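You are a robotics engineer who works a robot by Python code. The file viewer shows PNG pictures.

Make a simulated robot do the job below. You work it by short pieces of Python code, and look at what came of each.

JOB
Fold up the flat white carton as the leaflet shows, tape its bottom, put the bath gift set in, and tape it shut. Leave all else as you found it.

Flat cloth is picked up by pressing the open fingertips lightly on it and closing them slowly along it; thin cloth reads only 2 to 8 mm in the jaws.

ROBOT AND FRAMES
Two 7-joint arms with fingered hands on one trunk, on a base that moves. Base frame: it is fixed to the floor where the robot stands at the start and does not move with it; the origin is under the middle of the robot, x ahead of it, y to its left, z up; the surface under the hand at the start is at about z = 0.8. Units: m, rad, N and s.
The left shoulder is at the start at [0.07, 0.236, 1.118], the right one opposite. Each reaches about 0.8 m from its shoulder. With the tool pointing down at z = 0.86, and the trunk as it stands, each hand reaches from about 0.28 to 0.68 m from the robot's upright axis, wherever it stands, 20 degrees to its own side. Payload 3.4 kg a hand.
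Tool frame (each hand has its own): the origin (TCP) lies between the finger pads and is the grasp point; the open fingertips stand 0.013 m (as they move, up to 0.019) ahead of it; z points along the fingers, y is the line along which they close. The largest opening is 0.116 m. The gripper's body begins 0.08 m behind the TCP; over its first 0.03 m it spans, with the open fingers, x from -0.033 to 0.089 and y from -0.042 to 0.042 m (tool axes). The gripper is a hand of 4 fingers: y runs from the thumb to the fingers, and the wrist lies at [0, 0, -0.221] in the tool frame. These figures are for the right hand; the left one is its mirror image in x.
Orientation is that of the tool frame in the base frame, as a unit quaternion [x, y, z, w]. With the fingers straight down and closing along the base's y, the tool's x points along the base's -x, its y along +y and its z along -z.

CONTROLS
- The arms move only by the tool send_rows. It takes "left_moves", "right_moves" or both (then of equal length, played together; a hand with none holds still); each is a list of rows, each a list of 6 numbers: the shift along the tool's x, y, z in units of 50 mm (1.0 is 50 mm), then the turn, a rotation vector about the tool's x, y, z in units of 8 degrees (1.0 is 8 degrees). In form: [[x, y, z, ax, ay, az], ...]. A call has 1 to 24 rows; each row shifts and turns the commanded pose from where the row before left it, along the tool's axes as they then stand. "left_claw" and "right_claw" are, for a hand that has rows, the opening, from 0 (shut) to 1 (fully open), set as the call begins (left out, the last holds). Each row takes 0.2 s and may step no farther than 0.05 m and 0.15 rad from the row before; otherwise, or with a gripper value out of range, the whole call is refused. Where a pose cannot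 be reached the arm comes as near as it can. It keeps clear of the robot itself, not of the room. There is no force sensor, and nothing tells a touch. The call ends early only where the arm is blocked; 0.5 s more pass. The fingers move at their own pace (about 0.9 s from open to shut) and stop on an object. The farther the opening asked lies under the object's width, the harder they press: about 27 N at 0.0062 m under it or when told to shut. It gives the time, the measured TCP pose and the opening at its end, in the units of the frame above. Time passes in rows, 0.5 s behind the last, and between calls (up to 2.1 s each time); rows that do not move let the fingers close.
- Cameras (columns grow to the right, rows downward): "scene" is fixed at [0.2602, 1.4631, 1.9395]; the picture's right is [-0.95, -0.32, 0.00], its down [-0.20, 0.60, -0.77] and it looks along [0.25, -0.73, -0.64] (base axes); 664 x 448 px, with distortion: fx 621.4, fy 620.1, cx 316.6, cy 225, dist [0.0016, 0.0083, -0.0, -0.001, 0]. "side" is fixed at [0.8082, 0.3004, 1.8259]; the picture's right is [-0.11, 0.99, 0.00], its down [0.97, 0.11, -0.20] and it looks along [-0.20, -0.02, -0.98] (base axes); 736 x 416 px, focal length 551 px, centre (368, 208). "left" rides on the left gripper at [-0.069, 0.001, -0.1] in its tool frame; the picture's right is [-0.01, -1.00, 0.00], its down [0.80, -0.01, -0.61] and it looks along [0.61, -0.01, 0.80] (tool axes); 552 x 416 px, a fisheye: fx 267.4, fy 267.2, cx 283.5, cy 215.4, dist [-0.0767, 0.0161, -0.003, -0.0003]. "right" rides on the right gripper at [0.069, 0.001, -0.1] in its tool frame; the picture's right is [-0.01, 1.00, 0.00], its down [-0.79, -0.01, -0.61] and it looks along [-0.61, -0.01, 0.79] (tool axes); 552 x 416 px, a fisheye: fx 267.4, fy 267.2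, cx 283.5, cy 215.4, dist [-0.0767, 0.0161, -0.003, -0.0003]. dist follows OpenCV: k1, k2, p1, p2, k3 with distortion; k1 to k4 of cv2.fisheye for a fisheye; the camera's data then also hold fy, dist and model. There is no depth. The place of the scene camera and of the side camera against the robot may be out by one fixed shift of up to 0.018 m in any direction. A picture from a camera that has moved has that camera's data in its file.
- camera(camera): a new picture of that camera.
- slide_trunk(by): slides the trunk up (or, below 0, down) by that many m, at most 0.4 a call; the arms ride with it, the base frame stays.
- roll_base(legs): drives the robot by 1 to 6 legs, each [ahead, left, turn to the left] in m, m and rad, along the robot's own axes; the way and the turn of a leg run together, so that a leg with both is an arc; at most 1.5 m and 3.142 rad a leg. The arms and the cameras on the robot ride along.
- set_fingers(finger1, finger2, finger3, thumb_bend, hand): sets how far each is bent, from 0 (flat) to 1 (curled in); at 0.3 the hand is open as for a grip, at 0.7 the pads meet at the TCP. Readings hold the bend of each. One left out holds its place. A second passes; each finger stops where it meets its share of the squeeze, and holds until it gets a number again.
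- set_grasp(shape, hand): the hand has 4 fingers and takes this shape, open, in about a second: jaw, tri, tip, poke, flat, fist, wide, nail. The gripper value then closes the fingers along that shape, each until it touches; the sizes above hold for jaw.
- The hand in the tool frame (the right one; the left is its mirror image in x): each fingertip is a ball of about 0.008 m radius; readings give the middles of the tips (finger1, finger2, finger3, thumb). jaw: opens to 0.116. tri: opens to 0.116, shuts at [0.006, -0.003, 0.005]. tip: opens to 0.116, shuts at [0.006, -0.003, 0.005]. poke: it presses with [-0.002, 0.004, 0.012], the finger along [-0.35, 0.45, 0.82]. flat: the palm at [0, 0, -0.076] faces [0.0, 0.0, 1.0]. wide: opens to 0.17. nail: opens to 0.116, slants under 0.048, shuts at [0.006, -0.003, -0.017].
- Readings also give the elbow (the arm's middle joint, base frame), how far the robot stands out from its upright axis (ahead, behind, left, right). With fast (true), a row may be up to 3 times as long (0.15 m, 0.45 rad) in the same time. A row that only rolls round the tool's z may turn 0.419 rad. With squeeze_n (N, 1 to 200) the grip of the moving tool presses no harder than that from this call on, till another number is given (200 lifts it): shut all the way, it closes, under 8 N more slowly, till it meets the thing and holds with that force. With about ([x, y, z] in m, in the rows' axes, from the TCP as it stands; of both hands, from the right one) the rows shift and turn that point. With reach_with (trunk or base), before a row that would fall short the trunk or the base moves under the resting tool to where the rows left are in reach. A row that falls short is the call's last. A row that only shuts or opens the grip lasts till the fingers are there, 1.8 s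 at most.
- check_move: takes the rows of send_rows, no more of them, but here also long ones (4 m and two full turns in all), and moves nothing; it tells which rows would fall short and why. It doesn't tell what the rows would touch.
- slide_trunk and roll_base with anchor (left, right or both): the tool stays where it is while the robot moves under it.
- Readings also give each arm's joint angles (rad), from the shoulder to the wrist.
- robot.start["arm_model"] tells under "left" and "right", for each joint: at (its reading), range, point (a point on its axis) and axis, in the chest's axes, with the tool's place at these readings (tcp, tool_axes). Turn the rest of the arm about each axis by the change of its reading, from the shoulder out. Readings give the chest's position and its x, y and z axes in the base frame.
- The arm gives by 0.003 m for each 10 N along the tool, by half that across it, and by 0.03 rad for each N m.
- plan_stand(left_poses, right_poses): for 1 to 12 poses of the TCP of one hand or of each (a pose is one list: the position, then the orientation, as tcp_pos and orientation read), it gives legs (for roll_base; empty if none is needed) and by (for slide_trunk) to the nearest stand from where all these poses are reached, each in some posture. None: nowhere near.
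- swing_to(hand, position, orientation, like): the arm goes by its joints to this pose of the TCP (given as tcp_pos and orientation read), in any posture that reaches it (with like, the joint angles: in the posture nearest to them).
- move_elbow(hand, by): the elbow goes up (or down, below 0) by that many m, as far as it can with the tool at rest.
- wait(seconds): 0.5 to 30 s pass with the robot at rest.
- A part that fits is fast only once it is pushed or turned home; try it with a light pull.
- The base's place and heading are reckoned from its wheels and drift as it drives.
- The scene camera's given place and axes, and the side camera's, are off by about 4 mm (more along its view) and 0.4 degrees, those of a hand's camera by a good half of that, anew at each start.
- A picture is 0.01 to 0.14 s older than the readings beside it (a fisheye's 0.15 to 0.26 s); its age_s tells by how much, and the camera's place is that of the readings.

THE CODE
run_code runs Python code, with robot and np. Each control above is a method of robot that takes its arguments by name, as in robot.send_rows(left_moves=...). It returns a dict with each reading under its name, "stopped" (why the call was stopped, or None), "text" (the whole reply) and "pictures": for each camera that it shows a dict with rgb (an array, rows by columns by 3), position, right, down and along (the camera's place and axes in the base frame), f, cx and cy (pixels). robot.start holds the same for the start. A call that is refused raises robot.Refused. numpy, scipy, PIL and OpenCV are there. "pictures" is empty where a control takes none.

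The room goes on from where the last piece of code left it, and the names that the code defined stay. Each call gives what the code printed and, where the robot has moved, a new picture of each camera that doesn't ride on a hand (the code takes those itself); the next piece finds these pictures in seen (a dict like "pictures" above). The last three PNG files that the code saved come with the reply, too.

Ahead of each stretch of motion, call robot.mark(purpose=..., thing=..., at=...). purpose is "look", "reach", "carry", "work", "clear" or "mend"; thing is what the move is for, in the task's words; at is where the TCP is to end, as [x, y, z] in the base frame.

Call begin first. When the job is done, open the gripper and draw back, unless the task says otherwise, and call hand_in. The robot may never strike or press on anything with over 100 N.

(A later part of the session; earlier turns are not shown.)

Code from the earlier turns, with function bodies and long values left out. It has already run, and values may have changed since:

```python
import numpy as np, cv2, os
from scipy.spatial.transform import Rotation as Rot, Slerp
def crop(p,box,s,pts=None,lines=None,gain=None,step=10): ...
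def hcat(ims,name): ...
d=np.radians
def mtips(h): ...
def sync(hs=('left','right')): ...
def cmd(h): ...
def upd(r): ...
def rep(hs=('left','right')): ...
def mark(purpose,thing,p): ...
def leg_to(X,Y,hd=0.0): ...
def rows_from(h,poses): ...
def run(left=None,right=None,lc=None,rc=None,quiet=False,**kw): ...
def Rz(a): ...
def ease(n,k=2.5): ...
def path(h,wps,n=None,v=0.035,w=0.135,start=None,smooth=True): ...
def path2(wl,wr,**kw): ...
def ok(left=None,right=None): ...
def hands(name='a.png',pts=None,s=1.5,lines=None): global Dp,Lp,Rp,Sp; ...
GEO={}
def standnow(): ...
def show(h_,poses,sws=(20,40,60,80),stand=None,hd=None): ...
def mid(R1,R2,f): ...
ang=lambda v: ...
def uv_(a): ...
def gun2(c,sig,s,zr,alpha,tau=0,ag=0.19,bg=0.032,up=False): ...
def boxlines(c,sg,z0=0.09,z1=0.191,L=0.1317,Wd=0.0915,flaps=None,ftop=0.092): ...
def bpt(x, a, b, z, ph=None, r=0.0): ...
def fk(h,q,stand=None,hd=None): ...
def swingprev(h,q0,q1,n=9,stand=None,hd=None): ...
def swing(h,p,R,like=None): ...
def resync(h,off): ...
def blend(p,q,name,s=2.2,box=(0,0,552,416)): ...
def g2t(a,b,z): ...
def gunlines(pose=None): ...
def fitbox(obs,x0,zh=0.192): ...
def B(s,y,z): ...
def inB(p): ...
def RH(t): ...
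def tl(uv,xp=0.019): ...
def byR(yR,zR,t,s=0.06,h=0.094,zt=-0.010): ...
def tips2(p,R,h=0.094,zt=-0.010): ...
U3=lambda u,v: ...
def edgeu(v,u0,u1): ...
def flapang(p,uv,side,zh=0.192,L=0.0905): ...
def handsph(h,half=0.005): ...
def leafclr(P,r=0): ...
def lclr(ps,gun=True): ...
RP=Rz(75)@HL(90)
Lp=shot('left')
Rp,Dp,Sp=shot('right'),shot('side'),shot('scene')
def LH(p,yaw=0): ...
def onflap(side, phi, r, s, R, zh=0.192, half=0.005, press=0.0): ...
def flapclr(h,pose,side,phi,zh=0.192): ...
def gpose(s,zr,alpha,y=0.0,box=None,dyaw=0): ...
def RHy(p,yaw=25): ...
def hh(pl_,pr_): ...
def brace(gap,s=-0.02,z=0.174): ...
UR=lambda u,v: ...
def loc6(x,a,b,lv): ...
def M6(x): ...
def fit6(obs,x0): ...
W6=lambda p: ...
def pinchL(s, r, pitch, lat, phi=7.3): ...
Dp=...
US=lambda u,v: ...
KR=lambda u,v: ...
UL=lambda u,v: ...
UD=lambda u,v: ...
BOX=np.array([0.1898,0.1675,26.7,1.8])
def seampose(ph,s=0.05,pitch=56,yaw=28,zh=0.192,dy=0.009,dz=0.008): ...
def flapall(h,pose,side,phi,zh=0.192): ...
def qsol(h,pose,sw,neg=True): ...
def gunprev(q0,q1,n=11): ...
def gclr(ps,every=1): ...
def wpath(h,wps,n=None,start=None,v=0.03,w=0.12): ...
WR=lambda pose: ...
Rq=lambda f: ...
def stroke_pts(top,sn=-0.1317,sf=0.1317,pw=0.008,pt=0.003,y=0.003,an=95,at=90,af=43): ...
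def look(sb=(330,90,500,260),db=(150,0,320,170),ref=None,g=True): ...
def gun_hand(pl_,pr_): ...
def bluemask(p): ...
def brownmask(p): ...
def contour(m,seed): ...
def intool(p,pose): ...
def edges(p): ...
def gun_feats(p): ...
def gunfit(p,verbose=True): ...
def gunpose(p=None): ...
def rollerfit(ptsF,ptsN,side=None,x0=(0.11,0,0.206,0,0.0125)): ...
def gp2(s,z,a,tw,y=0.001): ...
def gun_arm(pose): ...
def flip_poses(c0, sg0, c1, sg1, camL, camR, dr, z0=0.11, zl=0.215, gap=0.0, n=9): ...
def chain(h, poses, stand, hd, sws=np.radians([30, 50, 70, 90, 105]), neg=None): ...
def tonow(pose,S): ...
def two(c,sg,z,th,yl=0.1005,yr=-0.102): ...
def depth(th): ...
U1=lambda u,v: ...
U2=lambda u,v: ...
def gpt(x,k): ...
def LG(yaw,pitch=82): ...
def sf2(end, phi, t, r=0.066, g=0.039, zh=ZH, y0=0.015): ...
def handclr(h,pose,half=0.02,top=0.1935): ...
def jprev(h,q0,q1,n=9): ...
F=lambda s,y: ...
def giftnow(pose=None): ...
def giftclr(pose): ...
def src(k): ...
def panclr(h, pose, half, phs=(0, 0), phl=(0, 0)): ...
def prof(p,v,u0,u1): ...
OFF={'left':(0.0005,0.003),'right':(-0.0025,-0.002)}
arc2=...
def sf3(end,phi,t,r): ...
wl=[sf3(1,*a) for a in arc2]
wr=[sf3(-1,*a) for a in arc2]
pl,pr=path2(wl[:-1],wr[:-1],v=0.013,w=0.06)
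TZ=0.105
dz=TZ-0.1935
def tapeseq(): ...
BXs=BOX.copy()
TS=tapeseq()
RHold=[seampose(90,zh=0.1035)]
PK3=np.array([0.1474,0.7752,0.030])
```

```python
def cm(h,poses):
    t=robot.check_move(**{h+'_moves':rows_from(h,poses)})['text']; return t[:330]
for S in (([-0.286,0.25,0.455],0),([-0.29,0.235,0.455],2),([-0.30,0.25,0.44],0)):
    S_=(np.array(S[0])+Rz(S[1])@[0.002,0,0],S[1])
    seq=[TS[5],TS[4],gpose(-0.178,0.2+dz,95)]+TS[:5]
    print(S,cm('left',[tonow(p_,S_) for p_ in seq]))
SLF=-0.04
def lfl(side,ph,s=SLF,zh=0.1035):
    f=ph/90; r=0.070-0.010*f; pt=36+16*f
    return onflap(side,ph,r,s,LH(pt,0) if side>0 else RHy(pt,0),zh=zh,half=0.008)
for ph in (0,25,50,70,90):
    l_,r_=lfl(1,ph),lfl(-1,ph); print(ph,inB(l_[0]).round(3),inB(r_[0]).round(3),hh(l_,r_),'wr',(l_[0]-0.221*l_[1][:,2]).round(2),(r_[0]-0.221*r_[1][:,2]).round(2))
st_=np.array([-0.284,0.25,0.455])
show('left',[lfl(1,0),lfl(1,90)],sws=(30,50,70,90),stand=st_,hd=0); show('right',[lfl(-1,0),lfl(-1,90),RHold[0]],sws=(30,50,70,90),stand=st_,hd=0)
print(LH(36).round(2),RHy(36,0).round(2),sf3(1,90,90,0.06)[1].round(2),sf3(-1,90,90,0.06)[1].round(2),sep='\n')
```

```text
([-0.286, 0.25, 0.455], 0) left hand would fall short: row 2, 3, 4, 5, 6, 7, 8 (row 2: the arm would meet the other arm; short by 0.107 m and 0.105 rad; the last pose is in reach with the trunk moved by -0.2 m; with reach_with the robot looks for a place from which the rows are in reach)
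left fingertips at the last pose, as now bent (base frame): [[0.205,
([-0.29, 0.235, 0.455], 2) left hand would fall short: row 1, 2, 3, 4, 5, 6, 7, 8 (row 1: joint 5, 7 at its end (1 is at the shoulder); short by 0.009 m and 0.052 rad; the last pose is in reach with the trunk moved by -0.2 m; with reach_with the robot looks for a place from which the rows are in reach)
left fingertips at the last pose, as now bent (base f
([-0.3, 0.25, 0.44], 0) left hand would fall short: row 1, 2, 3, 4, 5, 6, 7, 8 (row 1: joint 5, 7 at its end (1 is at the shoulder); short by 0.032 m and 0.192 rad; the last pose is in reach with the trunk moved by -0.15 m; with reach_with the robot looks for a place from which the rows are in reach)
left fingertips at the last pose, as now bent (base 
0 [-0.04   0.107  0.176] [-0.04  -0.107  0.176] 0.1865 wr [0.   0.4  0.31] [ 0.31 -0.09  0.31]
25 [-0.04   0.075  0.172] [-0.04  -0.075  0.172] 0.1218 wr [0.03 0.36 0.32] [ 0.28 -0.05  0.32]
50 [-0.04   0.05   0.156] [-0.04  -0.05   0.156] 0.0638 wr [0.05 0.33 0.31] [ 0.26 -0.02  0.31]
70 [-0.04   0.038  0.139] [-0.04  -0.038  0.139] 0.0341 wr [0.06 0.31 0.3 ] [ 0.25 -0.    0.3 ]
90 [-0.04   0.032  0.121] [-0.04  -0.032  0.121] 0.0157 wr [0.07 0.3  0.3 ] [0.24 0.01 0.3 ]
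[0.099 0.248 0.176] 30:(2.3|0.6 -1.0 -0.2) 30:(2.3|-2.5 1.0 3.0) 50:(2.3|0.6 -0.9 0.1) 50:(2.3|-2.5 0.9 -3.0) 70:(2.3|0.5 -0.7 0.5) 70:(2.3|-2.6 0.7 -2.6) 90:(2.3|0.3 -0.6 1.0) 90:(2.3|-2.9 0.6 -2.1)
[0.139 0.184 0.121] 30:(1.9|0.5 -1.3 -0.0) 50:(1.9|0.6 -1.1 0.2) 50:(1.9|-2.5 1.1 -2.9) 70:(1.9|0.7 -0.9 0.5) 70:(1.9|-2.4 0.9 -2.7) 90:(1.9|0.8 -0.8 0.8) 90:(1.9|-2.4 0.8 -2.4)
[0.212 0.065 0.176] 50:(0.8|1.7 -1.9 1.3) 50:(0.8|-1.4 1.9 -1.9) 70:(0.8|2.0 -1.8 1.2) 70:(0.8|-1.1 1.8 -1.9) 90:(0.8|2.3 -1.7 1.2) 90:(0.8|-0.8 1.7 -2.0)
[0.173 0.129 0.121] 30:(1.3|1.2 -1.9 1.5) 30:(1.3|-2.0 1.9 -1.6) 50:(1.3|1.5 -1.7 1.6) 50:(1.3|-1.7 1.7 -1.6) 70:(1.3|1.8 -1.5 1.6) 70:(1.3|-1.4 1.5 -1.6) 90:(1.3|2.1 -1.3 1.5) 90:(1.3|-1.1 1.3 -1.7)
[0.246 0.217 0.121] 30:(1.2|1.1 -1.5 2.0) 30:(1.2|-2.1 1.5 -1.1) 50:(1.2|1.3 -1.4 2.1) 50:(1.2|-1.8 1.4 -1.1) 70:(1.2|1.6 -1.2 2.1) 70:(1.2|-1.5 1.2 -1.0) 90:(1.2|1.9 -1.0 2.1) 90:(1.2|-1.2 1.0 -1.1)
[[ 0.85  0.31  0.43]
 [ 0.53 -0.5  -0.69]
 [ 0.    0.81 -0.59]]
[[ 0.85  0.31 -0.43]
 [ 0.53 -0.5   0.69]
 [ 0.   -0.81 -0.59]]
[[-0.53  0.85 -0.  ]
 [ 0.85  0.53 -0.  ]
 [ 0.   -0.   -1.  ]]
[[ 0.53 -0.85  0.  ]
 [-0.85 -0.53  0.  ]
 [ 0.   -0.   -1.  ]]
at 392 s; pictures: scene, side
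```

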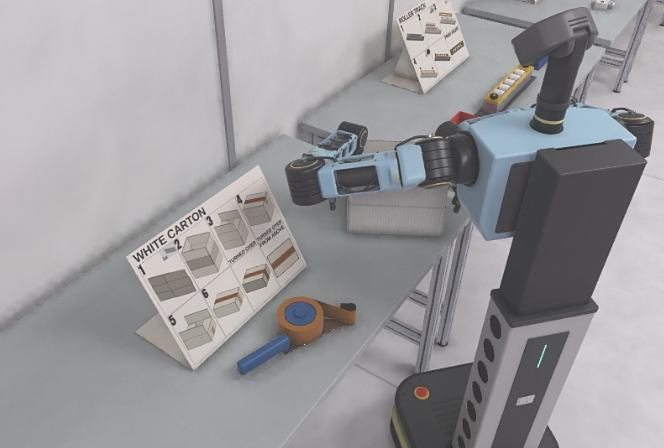

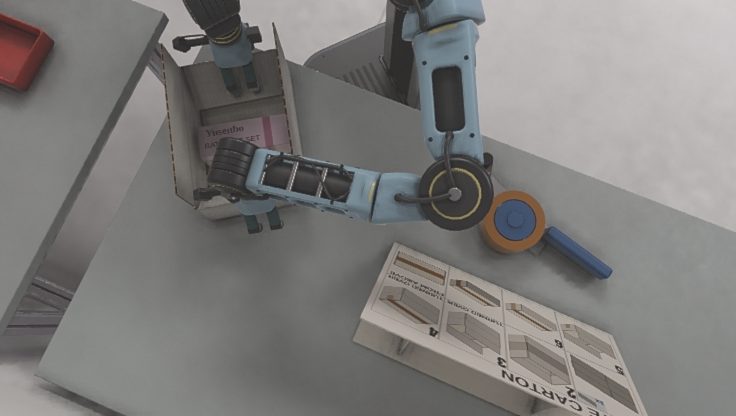

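```python
SLF=-0.02
def lfl(side,ph,zh=0.1035,off=(0,0),press=0.0):
    f=np.clip(ph/90,0,1); r=0.070-0.010*f
    if side>0: p,R=onflap(1,ph,r,SLF,LH(36+16*f,0),zh=zh,half=0.0085,press=press)
    else: p,R=onflap(-1,ph,r,SLF+0.016,RHy(38+14*f,12),zh=zh,half=0.0085,press=press)
    return p+Rz(BOX[2])@[*off,0],R
ST0=(np.array([-0.288,0.245,0.455]),0.0)
def travel(side,z=0.245):
    p,R=tonow(lfl(side,-15),ST0); p=p.copy(); p[2]=z; return p,R
TL,TR=travel(1),travel(-1); print(TL[0],TR[0])
def back_(end): return [sf3(end,*a) for a in ((148,90,0.066),(130,90,0.065),(110,90,0.062),(88,90,0.058))]
pl0,pr0=path('left',[wl[-1]],n=4),path('right',[wr[-1]],n=4)
bl_,br_=back_(1),back_(-1); Rl,Rr=bl_[-1][1],br_[-1][1]
wl2=bl_+[(B(0.11,0.018,0.18),Rl),(B(0.095,0.015,0.245),mid(Rl,TL[1],0.12)),(np.array([0.18,0.16,0.262]),mid(Rl,TL[1],0.55)),TL]
wr2=br_+[(B(-0.115,0.013,0.18),Rr),(B(-0.15,0.0,0.238),mid(Rr,TR[1],0.1)),(np.array([0.04,-0.06,0.258]),mid(Rr,TR[1],0.55)),TR]
pl1,pr1=path2(wl2[:4],wr2[:4],v=0.02,start=None)
pl1=path('left',wl2,start=pl0[-1],v=0.027,w=0.125); pr1=path('right',wr2,start=pr0[-1],n=len(pl1),v=0.027,w=0.125)
print(len(pl1))
for a,b in zip(pl1,pr1): print(inB(a[0]).round(3),panclr('left',a,0.044,(90,90))[2:4],inB(b[0]).round(3),panclr('right',b,0.044,(90,90))[2:4],hh(a,b))
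print(ok(pl0+pl1,pr0+pr1))
```

```text
[0.0931 0.0528 0.245 ] [ 0.0615 -0.2032  0.245 ]
28
[0.143 0.019 0.048] [16 13] [-0.146  0.013  0.047] [16 14] 0.1803
[0.129 0.019 0.056] [13 11] [-0.135  0.013  0.053] [13 11] 0.1561
[0.116 0.018 0.078] [14 11] [-0.121  0.013  0.068] [13 11] 0.1292
[0.114 0.019 0.104] [28 14] [-0.115  0.014  0.088] [18 11] 0.1224
[0.116 0.018 0.13 ] [41 29] [-0.117  0.014  0.108] [31 16] 0.1276
[0.114 0.018 0.156] [41 51] [-0.119  0.013  0.129] [41 28] 0.1267
[0.11  0.018 0.182] [45 75] [-0.117  0.013  0.15 ] [41 45] 0.122
[0.105 0.017 0.214] [47 76] [-0.115  0.013  0.17 ] [43 64] 0.1162
[0.098 0.016 0.24 ] [57 82] [-0.116  0.013  0.19 ] [46 76] 0.1116
[0.09  0.014 0.247] [59 83] [-0.126  0.01   0.211] [52 78] 0.1098
[0.08  0.012 0.251] [59 84] [-0.14   0.006  0.229] [64 81] 0.1104
[0.068 0.01  0.254] [59 84] [-0.151 -0.001  0.239] [75 80] 0.1111
[0.055 0.007 0.257] [59 86] [-0.162 -0.011  0.243] [86 78] 0.1132
[0.041 0.004 0.259] [60 87] [-0.175 -0.024  0.247] [99 73] 0.1187
[0.026 0.001 0.26 ] [60 89] [-0.189 -0.039  0.251] [115  70] 0.1194
[ 0.011 -0.003  0.261] [60 90] [-0.203 -0.056  0.253] [133  71] 0.1226
[-0.004 -0.006  0.262] [59 88] [-0.218 -0.074  0.255] [154  77] 0.1313
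[-0.019 -0.01   0.262] [58 87] [-0.232 -0.092  0.257] [175  87] 0.1448
[-0.033 -0.014  0.262] [56 86] [-0.244 -0.11   0.258] [196  99] 0.1611
[-0.047 -0.018  0.261] [56 85] [-0.255 -0.128  0.258] [216 113] 0.1782
[-0.061 -0.023  0.26 ] [58 85] [-0.265 -0.145  0.258] [236 127] 0.1833
[-0.076 -0.028  0.259] [61 82] [-0.275 -0.163  0.257] [256 143] 0.1891
[-0.09  -0.033  0.257] [61 73] [-0.283 -0.182  0.255] [276 157] 0.1959
[-0.105 -0.038  0.254] [63 63] [-0.291 -0.201  0.253] [296 172] 0.2038
[-0.12  -0.044  0.251] [67 52] [-0.298 -0.22   0.251] [316 188] 0.2127
[-0.136 -0.05   0.248] [72 41] [-0.305 -0.24   0.248] [337 204] 0.2198
[-0.145 -0.054  0.246] [77 34] [-0.308 -0.252  0.246] [350 214] 0.2243
[-0.148 -0.055  0.245] [78 31] [-0.31  -0.256  0.245] [354 218] 0.2258
left hand would fall short: row 15, 16, 17, 18, 19, 20, 21, 22, 23, 24 (row 15: joint 4 at its end (1 is at the shoulder); short by 0.014 m and 0.105 rad; the last pose is in reach with the trunk moved by -0.15 m; with reach_with the robot looks for a place from which the rows are in reach)
left fingertips at the last pose, as now bent (base frame): [[0.332, -0.075, 1.077], [0.366, -0.093, 1.077], [0.391, -0.047, 1.005], [0.357, -0.03, 1.006]]
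right fingertips at the last pose, as now bent (base frame): [[0.256, -0.322, 1.008], [0.227, -0.298, 1.008], [0.262, -0.256, 1.078], [0.29, -0.28, 1.079]]
False
at 392 s; pictures: scene, side
```

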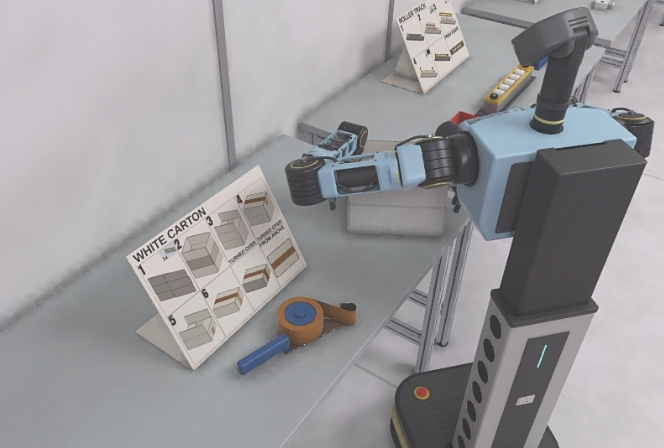

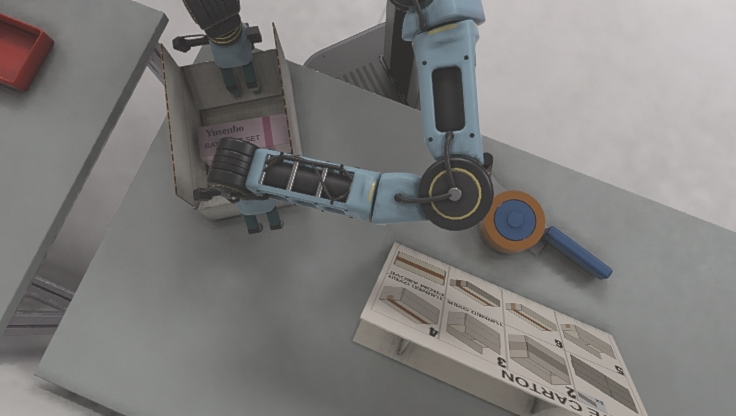

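```python
from scipy.interpolate import PchipInterpolator
from scipy.spatial.transform import Slerp
def paths(wl,wr,sl=None,sr=None,v=0.03,w=0.125,vs=None):
    # both hands pass their waypoints at the same moments
    Ps=[[sl or cmd('left')]+[(np.array(a,float),b) for a,b in wl],[sr or cmd('right')]+[(np.array(a,float),b) for a,b in wr]]
    ln=[max(max(np.linalg.norm(P_[i+1][0]-P_[i][0])/(vs[i] if vs else v),Rot.from_matrix(P_[i][1].T@P_[i+1][1]).magnitude()/w,1e-3) for P_ in Ps) for i in range(len(wl))]
    s=np.r_[0,np.cumsum(ln)]; n=int(np.ceil(s[-1]+2.5)); u=np.clip(ease(n)*s[-1],0,s[-1])
    return [list(zip(PchipInterpolator(s,np.array([a for a,b in P_]))(u),Slerp(s,Rot.from_matrix(np.array([b for a,b in P_])))(u).as_matrix())) for P_ in Ps]
wl2=bl_+[(B(0.11,0.018,0.18),Rl),(B(0.10,0.005,0.245),mid(Rl,TL[1],0.12)),(np.array([0.225,0.095,0.262]),mid(Rl,TL[1],0.55)),TL]
wr2=br_+[(B(-0.115,0.013,0.18),Rr),(B(-0.15,0.0,0.238),mid(Rr,TR[1],0.1)),(np.array([0.04,-0.09,0.258]),mid(Rr,TR[1],0.55)),TR]
pl1,pr1=paths(wl2,wr2,pl0[-1],pr0[-1],vs=[0.018]*4+[0.033]*4,w=0.13)
print(len(pl1),min(panclr('left',a,0.044,(90,90))[2:4].min() for a in pl1),min(panclr('right',a,0.044,(90,90))[2:4].min() for a in pr1),min(hh(a,b) for a,b in zip(pl1,pr1)))
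good=ok(pl0+pl1,pr0+pr1); print(good)
if good:
    run(pl0,pr0); print(inB(mtips('left')).round(4),inB(mtips('right')).round(4))
    hands('a.png')
```

```text
28 11 11 0.1173
True
left tcp [0.3067 0.2708 0.0449] err mm [ 1.  -0.2 -1. ] rot deg [ 0.1  0.2 -0. ] gap 0.0727 q [ 0.77  1.28 -1.08  1.96  1.27 -1.4   1.94] elbow [0.22 0.56 0.33]
right tcp [0.057  0.1114 0.0453] err mm [ 1.6  1.4 -0.6] rot deg [-0.1  0.1  0.2] gap 0.0601 q [ 1.25  0.17 -1.68  1.8  -1.92  1.49  0.37] elbow [-0.15 -0.11  0.31]
t 393.7 stopped None base [-0.22   0.298] chest z 0.393
[[ 0.1926 -0.0014  0.0391]
 [ 0.1931  0.0368  0.0397]
 [ 0.1048  0.0369  0.0402]
 [ 0.1046  0.0002  0.0401]] [[-0.1826 -0.0053  0.0403]
 [-0.1825  0.0332  0.0402]
 [-0.1098  0.0332  0.0402]
 [-0.1074 -0.004   0.0396]]
at 394 s; pictures: scene, side, a.png
```

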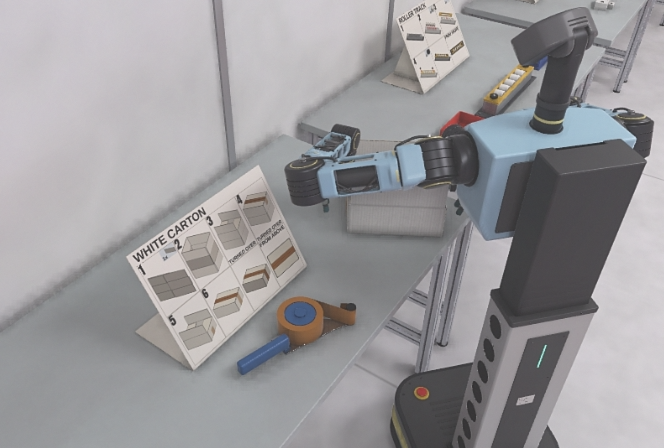

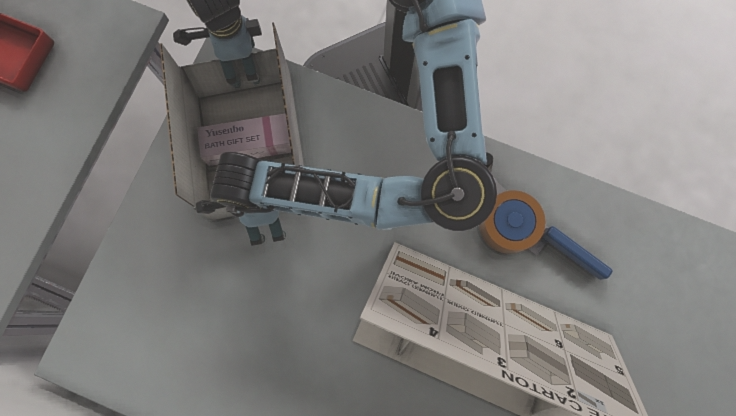

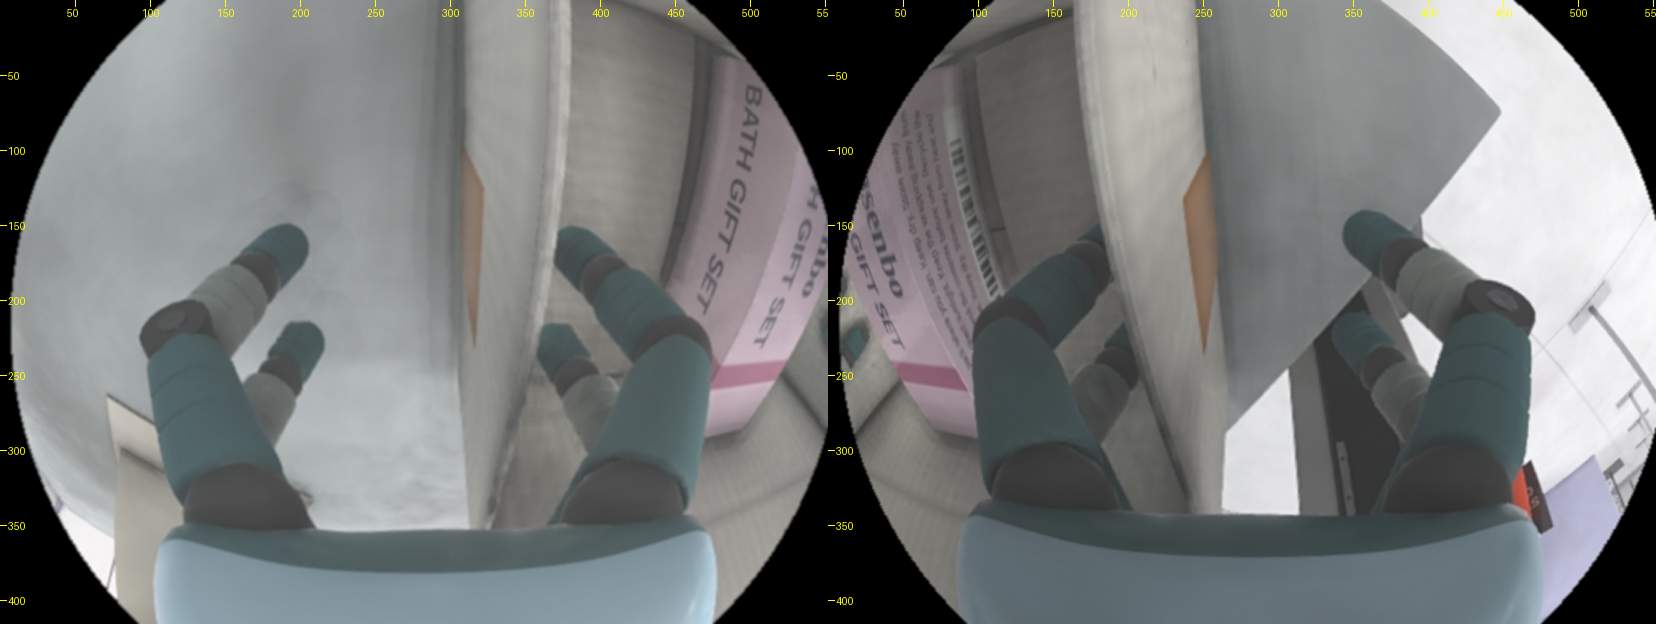

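```python
mark('clear','short top flaps of the carton',pl1[13][0])
run(pl1[:14],pr1[:14],rc=0.66,squeeze_n=200)
hands('a.png',lines=boxlines(BOX[:2],BOX[2],0,0.1935,Wd=0.091))
print(inB(cmd('left')[0]),inB(cmd('right')[0]))
```

```text
left tcp [0.2569 0.1722 0.2577] err mm [-1.1  2.   0.2] rot deg [-0.4 -0.  -0.1] gap 0.0726 q [ 1.15  1.16 -0.84  2.27  1.38 -1.68  1.62] elbow [0.25 0.52 0.36]
right tcp [0.0491 0.0157 0.2523] err mm [ 1.9  1.5 -0.3] rot deg [ 0.1 -0.   0.1] gap 0.076 q [ 1.43  0.59 -1.18  1.99 -1.47  1.63 -0.08] elbow [-0.24 -0.18  0.37]
t 397.2 stopped None base [-0.22   0.298] chest z 0.389
[ 0.0542 -0.0421  0.2575] [-0.2071 -0.0635  0.2526]
at 397 s; pictures: scene, side, a.png
```

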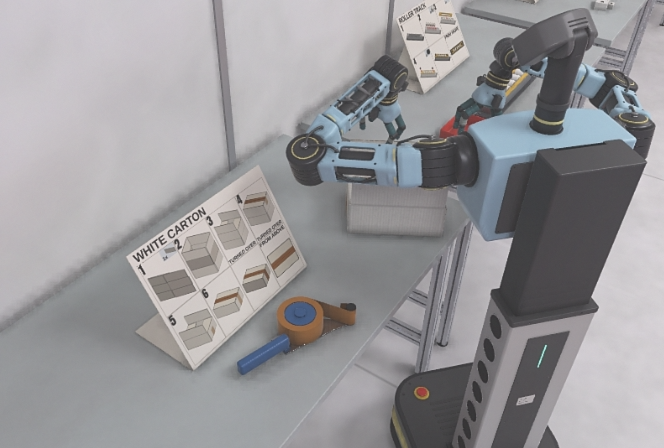

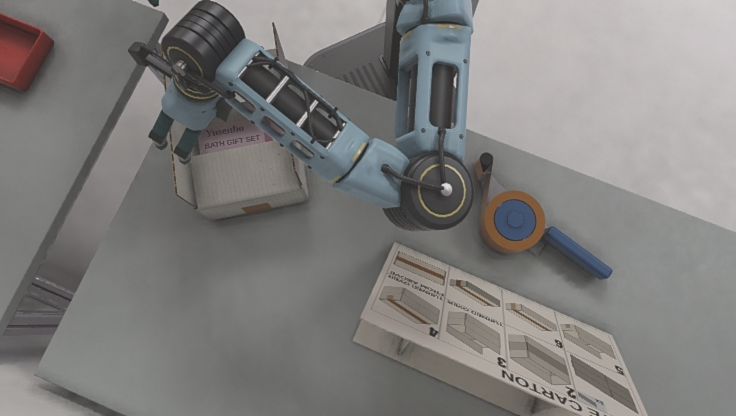

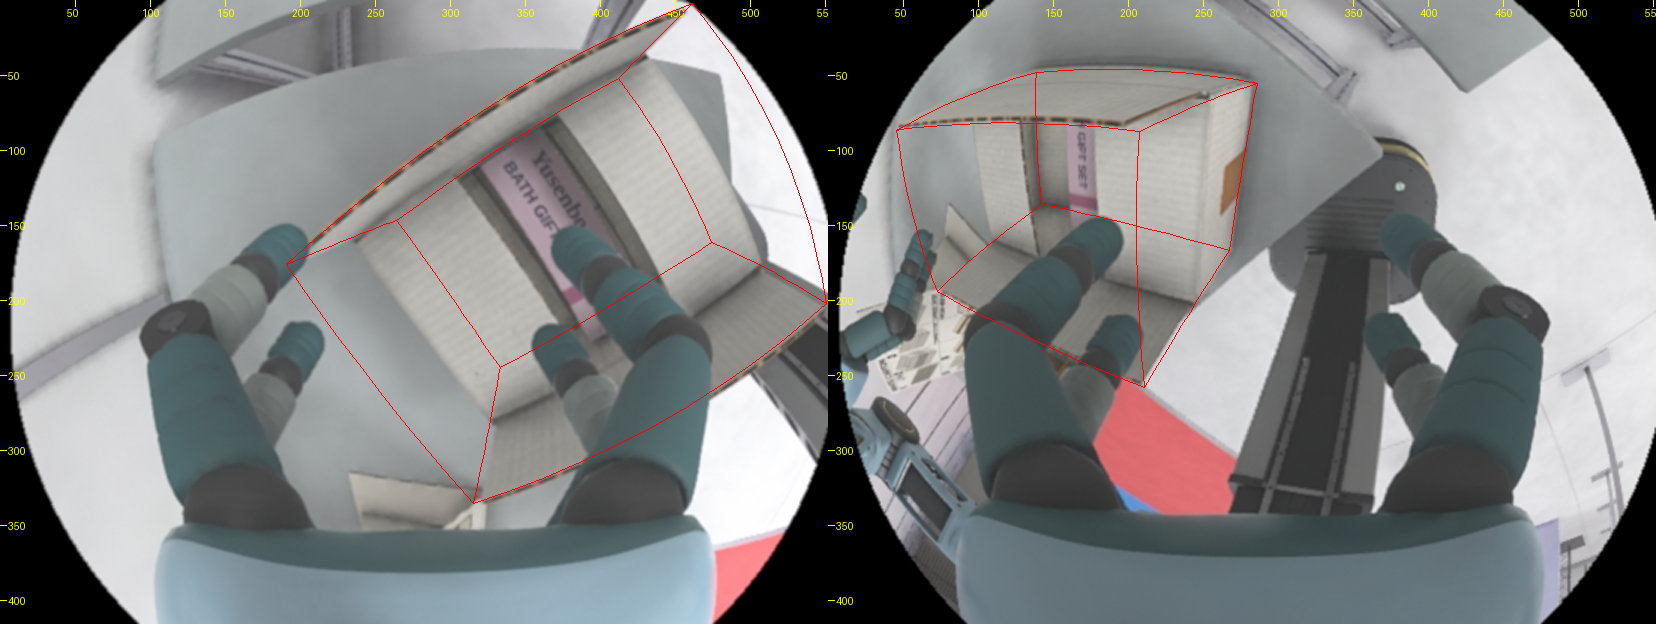

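```python
def sfl(phs,off=(0,0)):
    o=[]
    for ph in phs:
        for e in (1,-1):
            s_=e*(0.131-0.090*np.sin(d(ph)))+off[0]; z_=0.100+0.090*np.cos(d(ph)); o.append((B(s_,-0.088+off[1],z_),B(s_,0.088+off[1],z_)))
    return o
hcat([crop(Lp,(220,20,530,300),3,lines=sfl((75,90,105),(0,0.003)),gain=True,step=20),crop(Rp,(80,50,270,220),4.5,lines=sfl((75,90,105),(-0.002,-0.002)),gain=True,step=20)],'a.png')
LpS,RpS=Lp,Rp
```

```text
at 397 s; pictures: a.png
```

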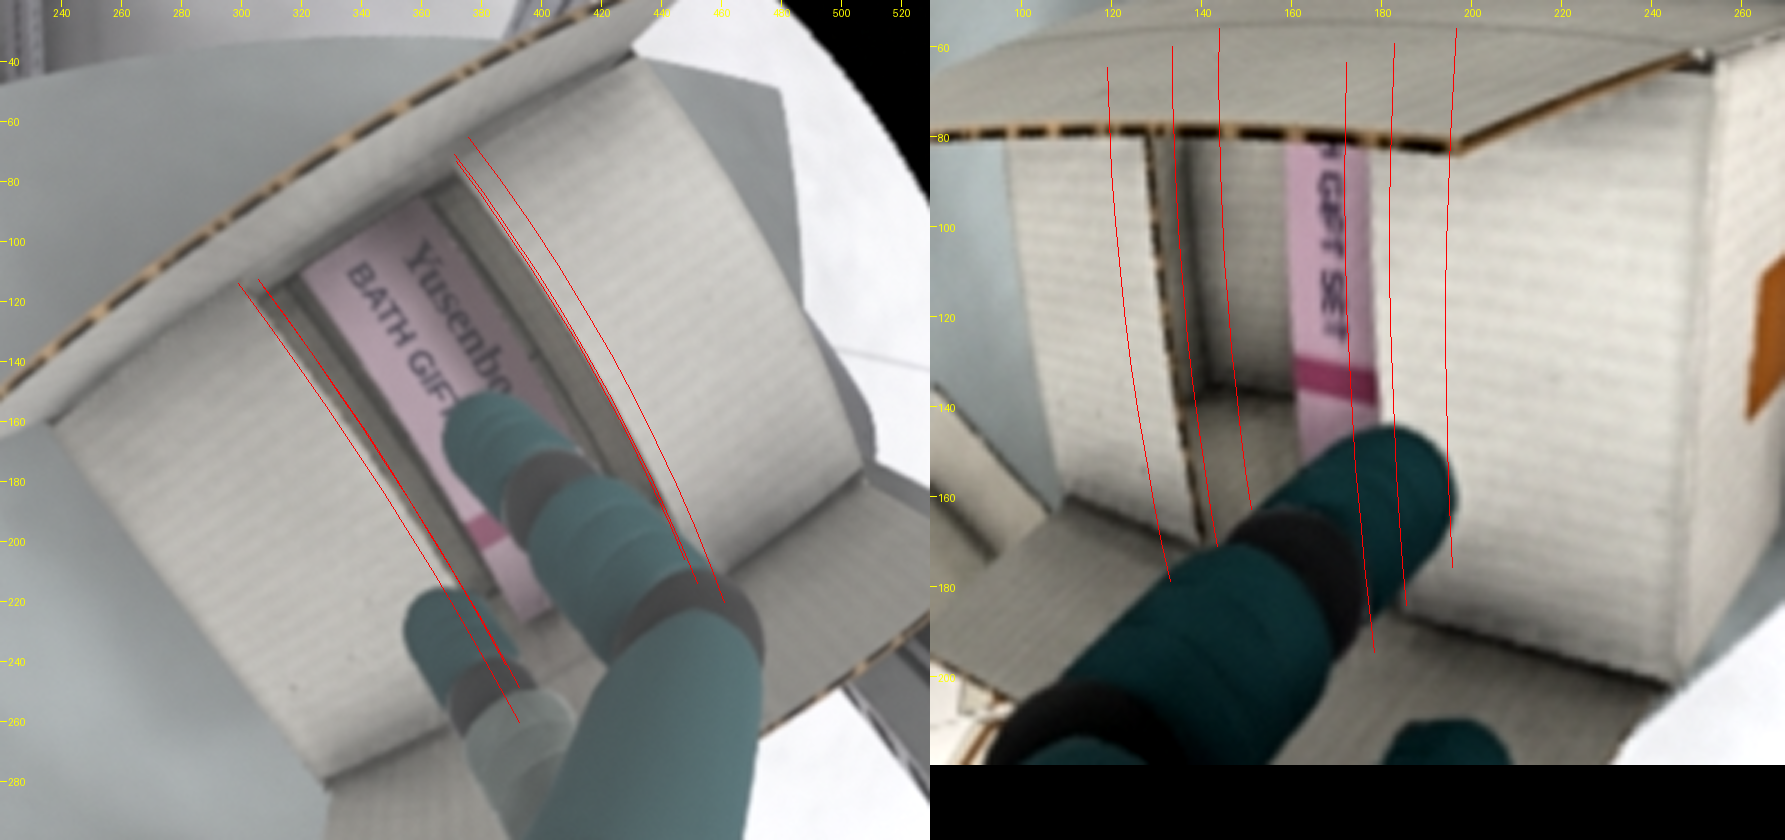

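```python
pl=path('left',[(np.array([0.225,0.095,0.262]),mid(Rl,TL[1],0.55)),TL],w=0.13,v=0.033); pr=path('right',[TR],n=len(pl))
print(len(pl),min(panclr('left',a,0.044,(90,90))[2:4].min() for a in pl),min(hh(a,b) for a,b in zip(pl,pr)))
if ok(pl,pr):
    mark('reach','long top flaps of the carton',pl[-1][0]); run(pl,pr,lc=0,rc=0)
    hands('a.png',lines=boxlines(BOX[:2],BOX[2],0,0.1935,Wd=0.091))
    for S in (([-0.286,0.25,0.455],0),([-0.29,0.235,0.455],2),([-0.30,0.25,0.44],0),([-0.29,0.24,0.393],0)):
        S_=(np.array(S[0])+Rz(S[1])@[0.002,0,0],S[1])
        seq=[gpose(-0.1,0.3+dz,95),gpose(-0.178,0.25+dz,95)]+TS[:5]
        print(S,cm('left',[tonow(p_,S_) for p_ in seq]))
```

```text
16 28 0.1434
left tcp [0.0943 0.055  0.2449] err mm [ 1.2  2.2 -0.1] rot deg [-0.2 -0.   0.1] gap 0.0001 q [ 0.92  1.08 -1.01  2.51  1.05 -0.89  0.4 ] elbow [0.24 0.51 0.32]
right tcp [ 0.0623 -0.2022  0.2458] err mm [0.9 1.  0.8] rot deg [-0.   0.2  0.2] gap 0.0 q [ 1.27  0.61 -0.95  0.92 -1.12  1.81 -1.52] elbow [-0.25 -0.18  0.34]
t 401.6 stopped None base [-0.22   0.298] chest z 0.394
([-0.286, 0.25, 0.455], 0) left hand would fall short: row 1, 2, 3, 4, 5 (row 1: joint 4 at its end (1 is at the shoulder); short by 0.205 m and 1.71 rad; another posture of the arm reaches the last pose; with reach_with the robot looks for a place from which the rows are in reach)
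left fingertips at the last pose, as now bent (base frame): [[0.238, -0.14
([-0.29, 0.235, 0.455], 2) left hand would fall short: row 1, 2, 3, 4, 5 (row 1: joint 4 at its end (1 is at the shoulder); short by 0.203 m and 1.71 rad; another posture of the arm reaches the last pose; with reach_with the robot looks for a place from which the rows are in reach)
left fingertips at the last pose, as now bent (base frame): [[0.239, -0.14
([-0.3, 0.25, 0.44], 0) left hand would fall short: row 1, 2, 3, 4 (row 1: joint 4 at its end (1 is at the shoulder); short by 0.209 m and 1.693 rad; another posture of the arm reaches the last pose; with reach_with the robot looks for a place from which the rows are in reach)
left fingertips at the last pose, as now bent (base frame): [[0.245, -0.153,
([-0.29, 0.24, 0.393], 0) left hand would fall short: row 1, 2, 3, 4, 5, 6, 7 (row 1: joint 4 at its end (1 is at the shoulder); short by 0.232 m and 1.71 rad; another posture of the arm reaches the last pose; with reach_with the robot looks for a place from which the rows are in reach)
left fingertips at the last pose, as now bent (base frame): [[0.249,
at 402 s; pictures: scene, side, a.png
```

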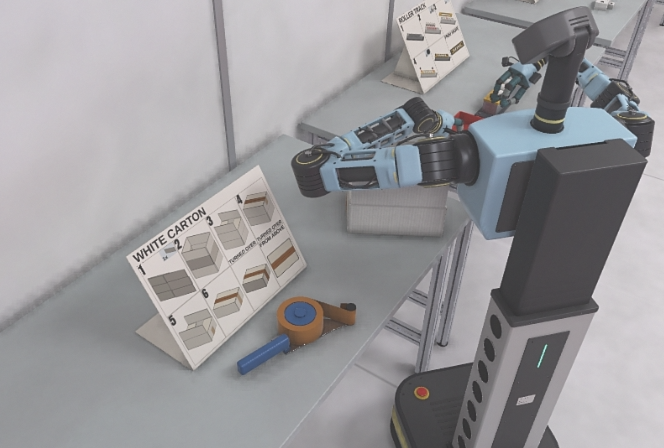

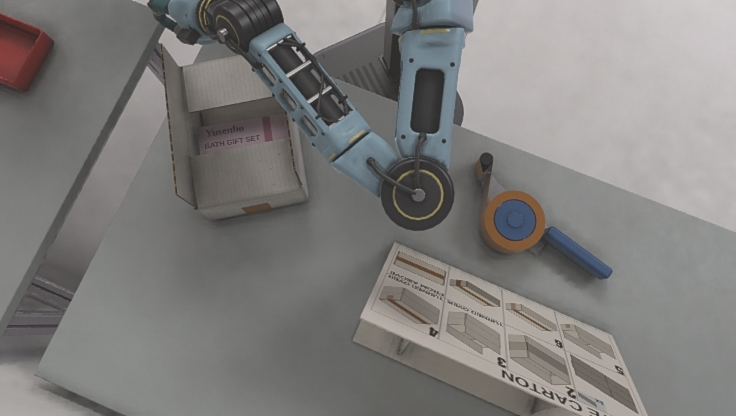

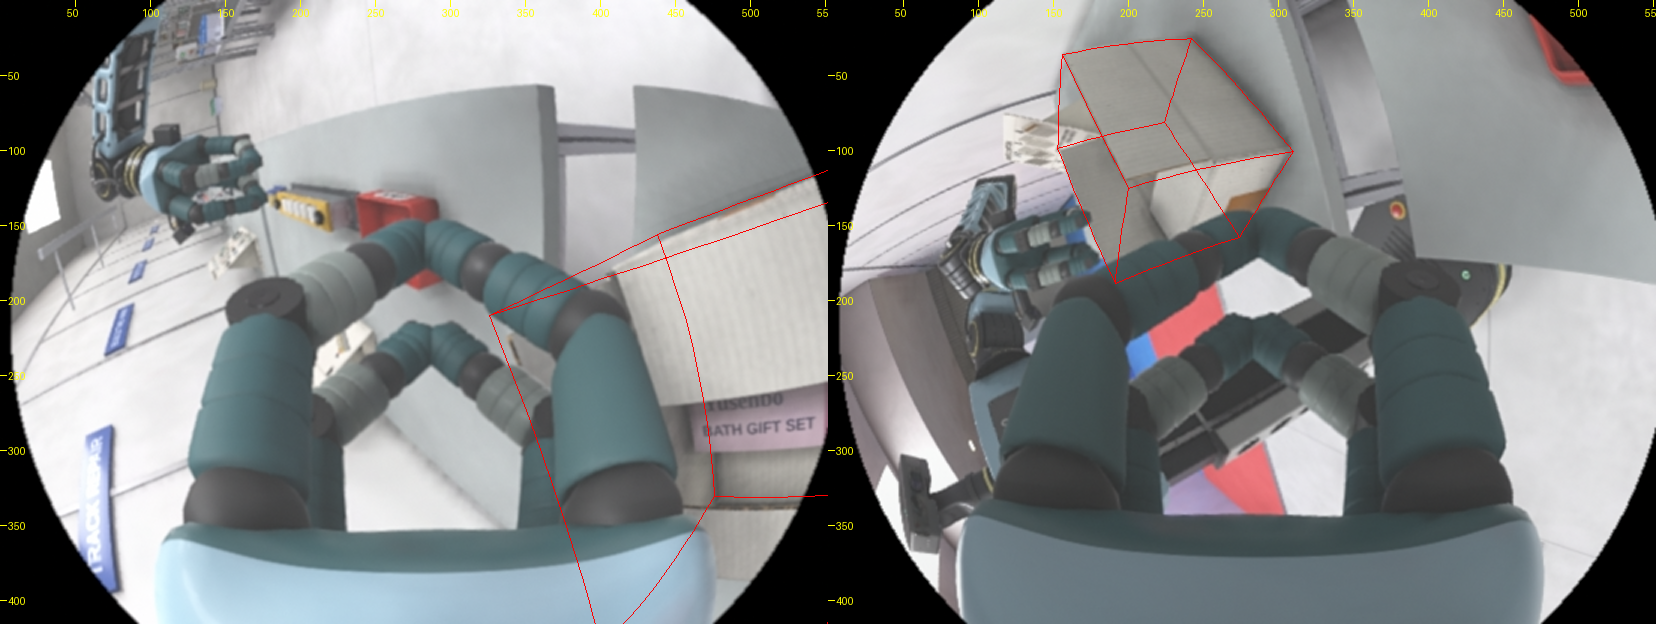

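```python
for S in (([-0.286,0.25,0.455],0),([-0.29,0.235,0.455],2),([-0.30,0.25,0.44],0),([-0.29,0.24,0.42],0),([-0.29,0.24,0.393],0)):
    S_=(np.array(S[0])+Rz(S[1])@[0.002,0,0],S[1])
    w5=tonow(TS[5],S_); W5=WR(w5)[0]; Rn=cmd('left')[1]
    seq=[(W5+0.221*Rn[:,2],Rn),(W5+0.221*mid(Rn,w5[1],0.5)[:,2],mid(Rn,w5[1],0.5)),w5]+[tonow(p_,S_) for p_ in [TS[4],TS[3],TS[2],TS[1],TS[0],gpose(-0.178,0.2+dz,95),gpose(-0.178,0.25+dz,95)]]
    print(S,cm('left',seq)[:260])
```

```text
([-0.286, 0.25, 0.455], 0) left hand would fall short: row 9, 10 (row 9: the arm would meet the robot's body; short by 0.019 m and 0.0 rad; the last pose is in reach with the trunk moved by 0.1 m; with reach_with the robot looks for a place from which the rows are in reach)
left fingert
([-0.29, 0.235, 0.455], 2) left hand would fall short: row 9, 10 (row 9: the arm would meet the robot's body; short by 0.004 m and 0.0 rad; the last pose is in reach with the trunk moved by 0.1 m; with reach_with the robot looks for a place from which the rows are in reach)
left fingert
([-0.3, 0.25, 0.44], 0) every row is in reach
left fingertips at the last pose, as now bent (base frame): [[0.115, -0.082, 1.088], [0.114, -0.081, 1.126], [0.123, -0.085, 1.127], [0.123, -0.086, 1.089]]
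([-0.29, 0.24, 0.42], 0) left hand would fall short: row 9, 10 (row 9: the arm would meet the robot's body; short by 0.01 m and 0.0 rad; the last pose is in reach with the trunk moved by 0.1 m; with reach_with the robot looks for a place from which the rows are in reach)
left fingerti
([-0.29, 0.24, 0.393], 0) left hand would fall short: row 9, 10 (row 9: the arm would meet the robot's body; short by 0.01 m and 0.0 rad; the last pose is in reach with the trunk moved by -0.15 m; with reach_with the robot looks for a place from which the rows are in reach)
left finger
at 402 s; pictures: scene, side
```

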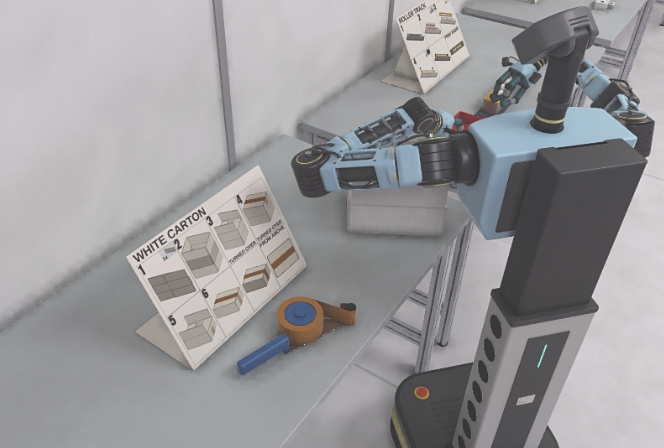

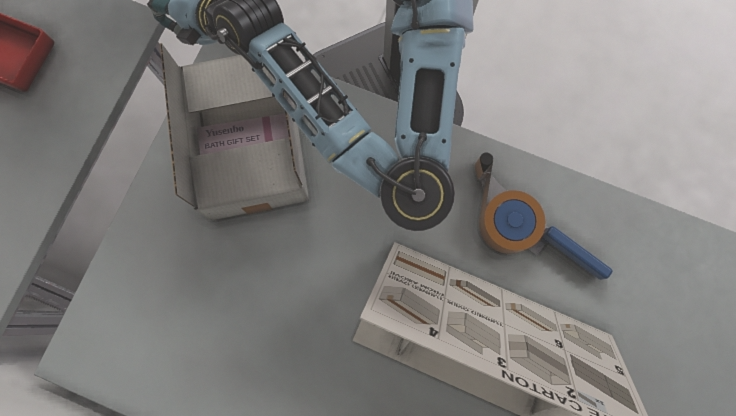

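```python
folds=[lfl(1,ph) for ph in (-15,0,45,90)]; foldsR=[lfl(-1,ph) for ph in (-15,0,45,90)]+RHold
for S in (([-0.303,0.24,0.393],0),([-0.303,0.25,0.393],0),([-0.303,0.26,0.393],0),([-0.303,0.25,0.43],0),([-0.303,0.25,0.455],0)):
    st_=np.array(S[0])+Rz(S[1])@[0.002,0,0]; sh=st_+Rz(S[1])@GEO['left']['S']; S_=(st_,S[1])
    Dl=[np.linalg.norm(p-0.221*R[:,2]-sh) for p,R in TS+[(PK3,RP)]]
    w5=tonow(TS[5],S_); W5=WR(w5)[0]; Rn=cmd('left')[1]
    seq=[(W5+0.221*Rn[:,2],Rn),(W5+0.221*mid(Rn,w5[1],0.5)[:,2],mid(Rn,w5[1],0.5)),w5]+[tonow(p_,S_) for p_ in [TS[4],TS[3],TS[2],TS[1],TS[0],gpose(-0.175,0.2+dz,95),gpose(-0.175,0.25+dz,95)]]
    seq2=seq[:3]+[tonow(p_,S_) for p_ in TS[6:]]
    print(S,'D',np.round([min(Dl),max(Dl[:-1]),Dl[-1]],3),'L',round(chain('left',TS,st_,S[1],neg=True,sws=np.radians([10,30,50,70,90,105]))[0],2),'Lf',round(chain('left',folds,st_,S[1],neg=True)[0],2),'R',round(chain('right',foldsR,st_,S[1],neg=False)[0],2),cm('left',seq)[:90],'|',cm('left',seq2)[:120])
st_=np.array([-0.301,0.25,0.393]); show('left',TS[:2]+TS[4:5]+TS[8:9]+TS[11:14],sws=(30,50,70,90),stand=st_,hd=0); show('right',foldsR,sws=(30,50,70,90),stand=st_,hd=0)
```

```text
([-0.303, 0.24, 0.393], 0) D [0.27  0.557 0.506] L 0.13 Lf 0.13 R 0.41 every row is in reach
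left fingertips at the last pose, as now bent (base frame): [[0.127, | every row is in reach
left fingertips at the last pose, as now bent (base frame): [[0.51, -0.287, 1.046], [0.525, -0.294
([-0.303, 0.25, 0.393], 0) D [0.277 0.557 0.5  ] L 0.16 Lf 0.14 R 0.38 every row is in reach
left fingertips at the last pose, as now bent (base frame): [[0.119, | every row is in reach
left fingertips at the last pose, as now bent (base frame): [[0.501, -0.292, 1.046], [0.517, -0.29
([-0.303, 0.26, 0.393], 0) D [0.285 0.556 0.494] L 0.19 Lf 0.14 R 0.35 every row is in reach
left fingertips at the last pose, as now bent (base frame): [[0.11,  | every row is in reach
left fingertips at the last pose, as now bent (base frame): [[0.492, -0.297, 1.046], [0.508, -0.30
([-0.303, 0.25, 0.43], 0) D [0.291 0.567 0.512] L 0.22 Lf 0.2 R 0.37 every row is in reach
left fingertips at the last pose, as now bent (base frame): [[0.119, | every row is in reach
left fingertips at the last pose, as now bent (base frame): [[0.501, -0.292, 1.009], [0.517, -0.29
([-0.303, 0.25, 0.455], 0) D [0.302 0.575 0.521] L 0.26 Lf 0.24 R 0.21 every row is in reach
left fingertips at the last pose, as now bent (base frame): [[0.119, | every row is in reach
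left fingertips at the last pose, as now bent (base frame): [[0.501, -0.292, 0.984], [0.517, -0.29
[0.001 0.063 0.254] 30:(2.3|-0.5 -0.7 -0.8) 30:(2.3|2.7 0.7 2.3) 50:(2.3|-0.6 -0.9 -0.4) 50:(2.3|2.6 0.9 2.7) 70:(2.3|-0.6 -1.0 -0.1) 90:(2.3|-0.5 -1.2 0.2) 90:(2.3|2.6 1.2 -3.0)
[0.017 0.075 0.245] 30:(2.3|-0.4 -0.6 -1.1) 30:(2.3|2.7 0.6 2.1) 50:(2.3|-0.6 -0.8 -0.7) 50:(2.3|2.6 0.8 2.5) 70:(2.3|-0.6 -1.0 -0.3) 70:(2.3|2.5 1.0 2.8) 90:(2.3|-0.6 -1.1 -0.0)
[0.121 0.138 0.31 ] 30:(2.3|0.4 -0.6 -1.4) 30:(2.3|-2.7 0.6 1.7) 50:(2.3|0.1 -0.5 -0.9) 70:(2.3|-0.2 -0.5 -0.3) 90:(2.3|-0.4 -0.6 0.2) 90:(2.3|2.7 0.6 -2.9)
[0.421 0.324 0.26 ] 30:(0.8|2.0 -0.9 -2.2) 30:(0.8|-1.1 0.9 0.9) 50:(0.8|2.4 -0.8 -2.3) 50:(0.8|-0.7 0.8 0.8) 70:(0.8|2.9 -0.7 -2.5) 70:(0.8|-0.3 0.7 0.7) 90:(0.8|0.2 0.7 0.5)
[0.403 0.313 0.219] 30:(0.9|2.0 -0.8 -2.1) 30:(0.9|-1.1 0.8 1.1) 50:(0.9|2.4 -0.7 -2.2) 50:(0.9|-0.7 0.7 1.0) 70:(0.9|-0.2 0.7 0.8) 90:(0.9|0.3 0.7 0.5)
[0.405 0.314 0.216] 30:(0.8|2.1 -0.9 -2.3) 30:(0.8|-1.1 0.9 0.8) 50:(0.8|2.5 -0.8 -2.4) 50:(0.8|-0.7 0.8 0.7) 70:(0.8|-0.2 0.7 0.5) 90:(0.8|0.3 0.7 0.3)
[0.361 0.287 0.244] 30:(1.2|1.8 -0.7 -2.3) 30:(1.2|-1.3 0.7 0.8) 50:(1.2|2.2 -0.6 -2.5) 50:(1.2|-0.9 0.6 0.7) 70:(1.2|2.8 -0.4 -2.8) 70:(1.2|-0.3 0.4 0.3) 90:(1.2|0.4 0.5 -0.1)
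[0.255 0.064 0.168] 30:(0.6|1.4 -1.9 1.4) 30:(0.6|-1.7 1.9 -1.7) 50:(0.6|1.7 -1.8 1.4) 50:(0.6|-1.4 1.8 -1.7) 70:(0.6|2.1 -1.8 1.4) 70:(0.6|-1.1 1.8 -1.8) 90:(0.6|2.4 -1.7 1.3) 90:(0.6|-0.7 1.7 -1.8)
[0.245 0.08  0.176] 30:(0.8|1.5 -1.9 1.5) 30:(0.8|-1.7 1.9 -1.6) 50:(0.8|1.8 -1.8 1.5) 50:(0.8|-1.4 1.8 -1.6) 70:(0.8|2.1 -1.7 1.5) 70:(0.8|-1.0 1.7 -1.7) 90:(0.8|2.4 -1.6 1.4) 90:(0.8|-0.7 1.6 -1.8)
[0.215 0.128 0.161] 30:(1.2|1.4 -1.9 1.7) 30:(1.2|-1.8 1.9 -1.4) 50:(1.2|1.7 -1.7 1.7) 50:(1.2|-1.5 1.7 -1.4) 70:(1.2|2.0 -1.5 1.7) 70:(1.2|-1.2 1.5 -1.4) 90:(1.2|2.3 -1.4 1.6) 90:(1.2|-0.9 1.4 -1.5)
[0.203 0.147 0.121] 30:(1.3|1.2 -1.8 1.8) 30:(1.3|-1.9 1.8 -1.4) 50:(1.3|1.5 -1.6 1.8) 50:(1.3|-1.6 1.6 -1.3) 70:(1.3|1.8 -1.4 1.8) 70:(1.3|-1.3 1.4 -1.4) 90:(1.3|2.1 -1.3 1.7) 90:(1.3|-1.0 1.3 -1.4)
[0.246 0.217 0.121] 30:(1.2|1.1 -1.6 2.1) 30:(1.2|-2.1 1.6 -1.1) 50:(1.2|1.4 -1.5 2.1) 50:(1.2|-1.8 1.5 -1.0) 70:(1.2|1.7 -1.3 2.1) 70:(1.2|-1.5 1.3 -1.0) 90:(1.2|2.0 -1.1 2.1) 90:(1.2|-1.2 1.1 -1.0)
at 402 s; pictures: scene, side
```

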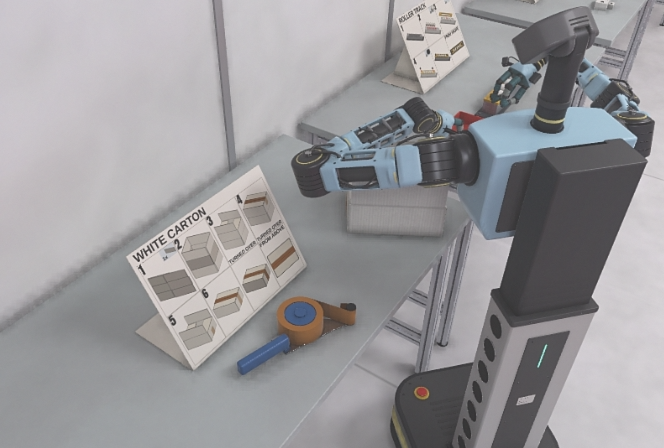

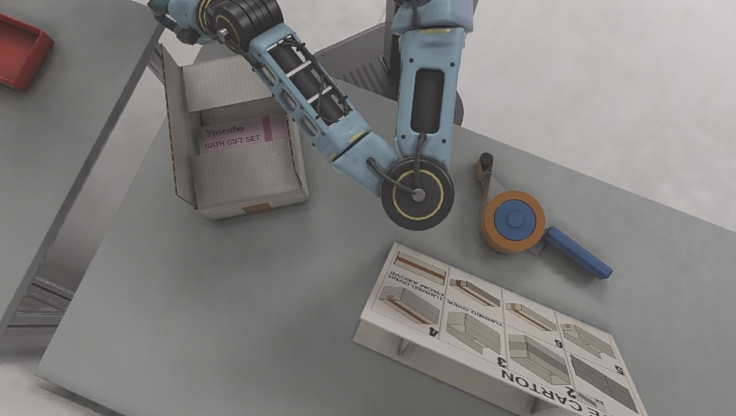

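```python
lg=leg_to(-0.303,0.255,d(0.8)); print(lg)
mark('reach','long top flaps of the carton',lfl(1,-15)[0])
r=upd(robot.roll_base(legs=[lg])); sync(); rep(); print(standnow(),r['stopped'])
ls=boxlines(BOX[:2],BOX[2],0,0.1935,Wd=0.091)
hands('a.png',lines=ls)
```

```text
[-0.06370794881991822, -0.0709230072843526, 0.7514013888858828]
left tcp [0.0909 0.3009 0.2435] err mm [0. 0. 0.] rot deg [0. 0. 0.] gap 0.0001 q [ 0.92  1.08 -1.01  2.51  1.05 -0.89  0.4 ] elbow [-0.12  0.72  0.31]
right tcp [0.247  0.0961 0.246 ] err mm [0. 0. 0.] rot deg [0. 0. 0.] gap 0.0 q [ 1.27  0.61 -0.95  0.92 -1.12  1.81 -1.52] elbow [ 0.01 -0.11  0.34]
t 404.1 stopped None base [-0.304  0.253] chest z 0.395
(array([-0.3005,  0.2529,  0.3949]), np.float64(2.152100819209425)) None
at 404 s; pictures: scene, side, a.png
```

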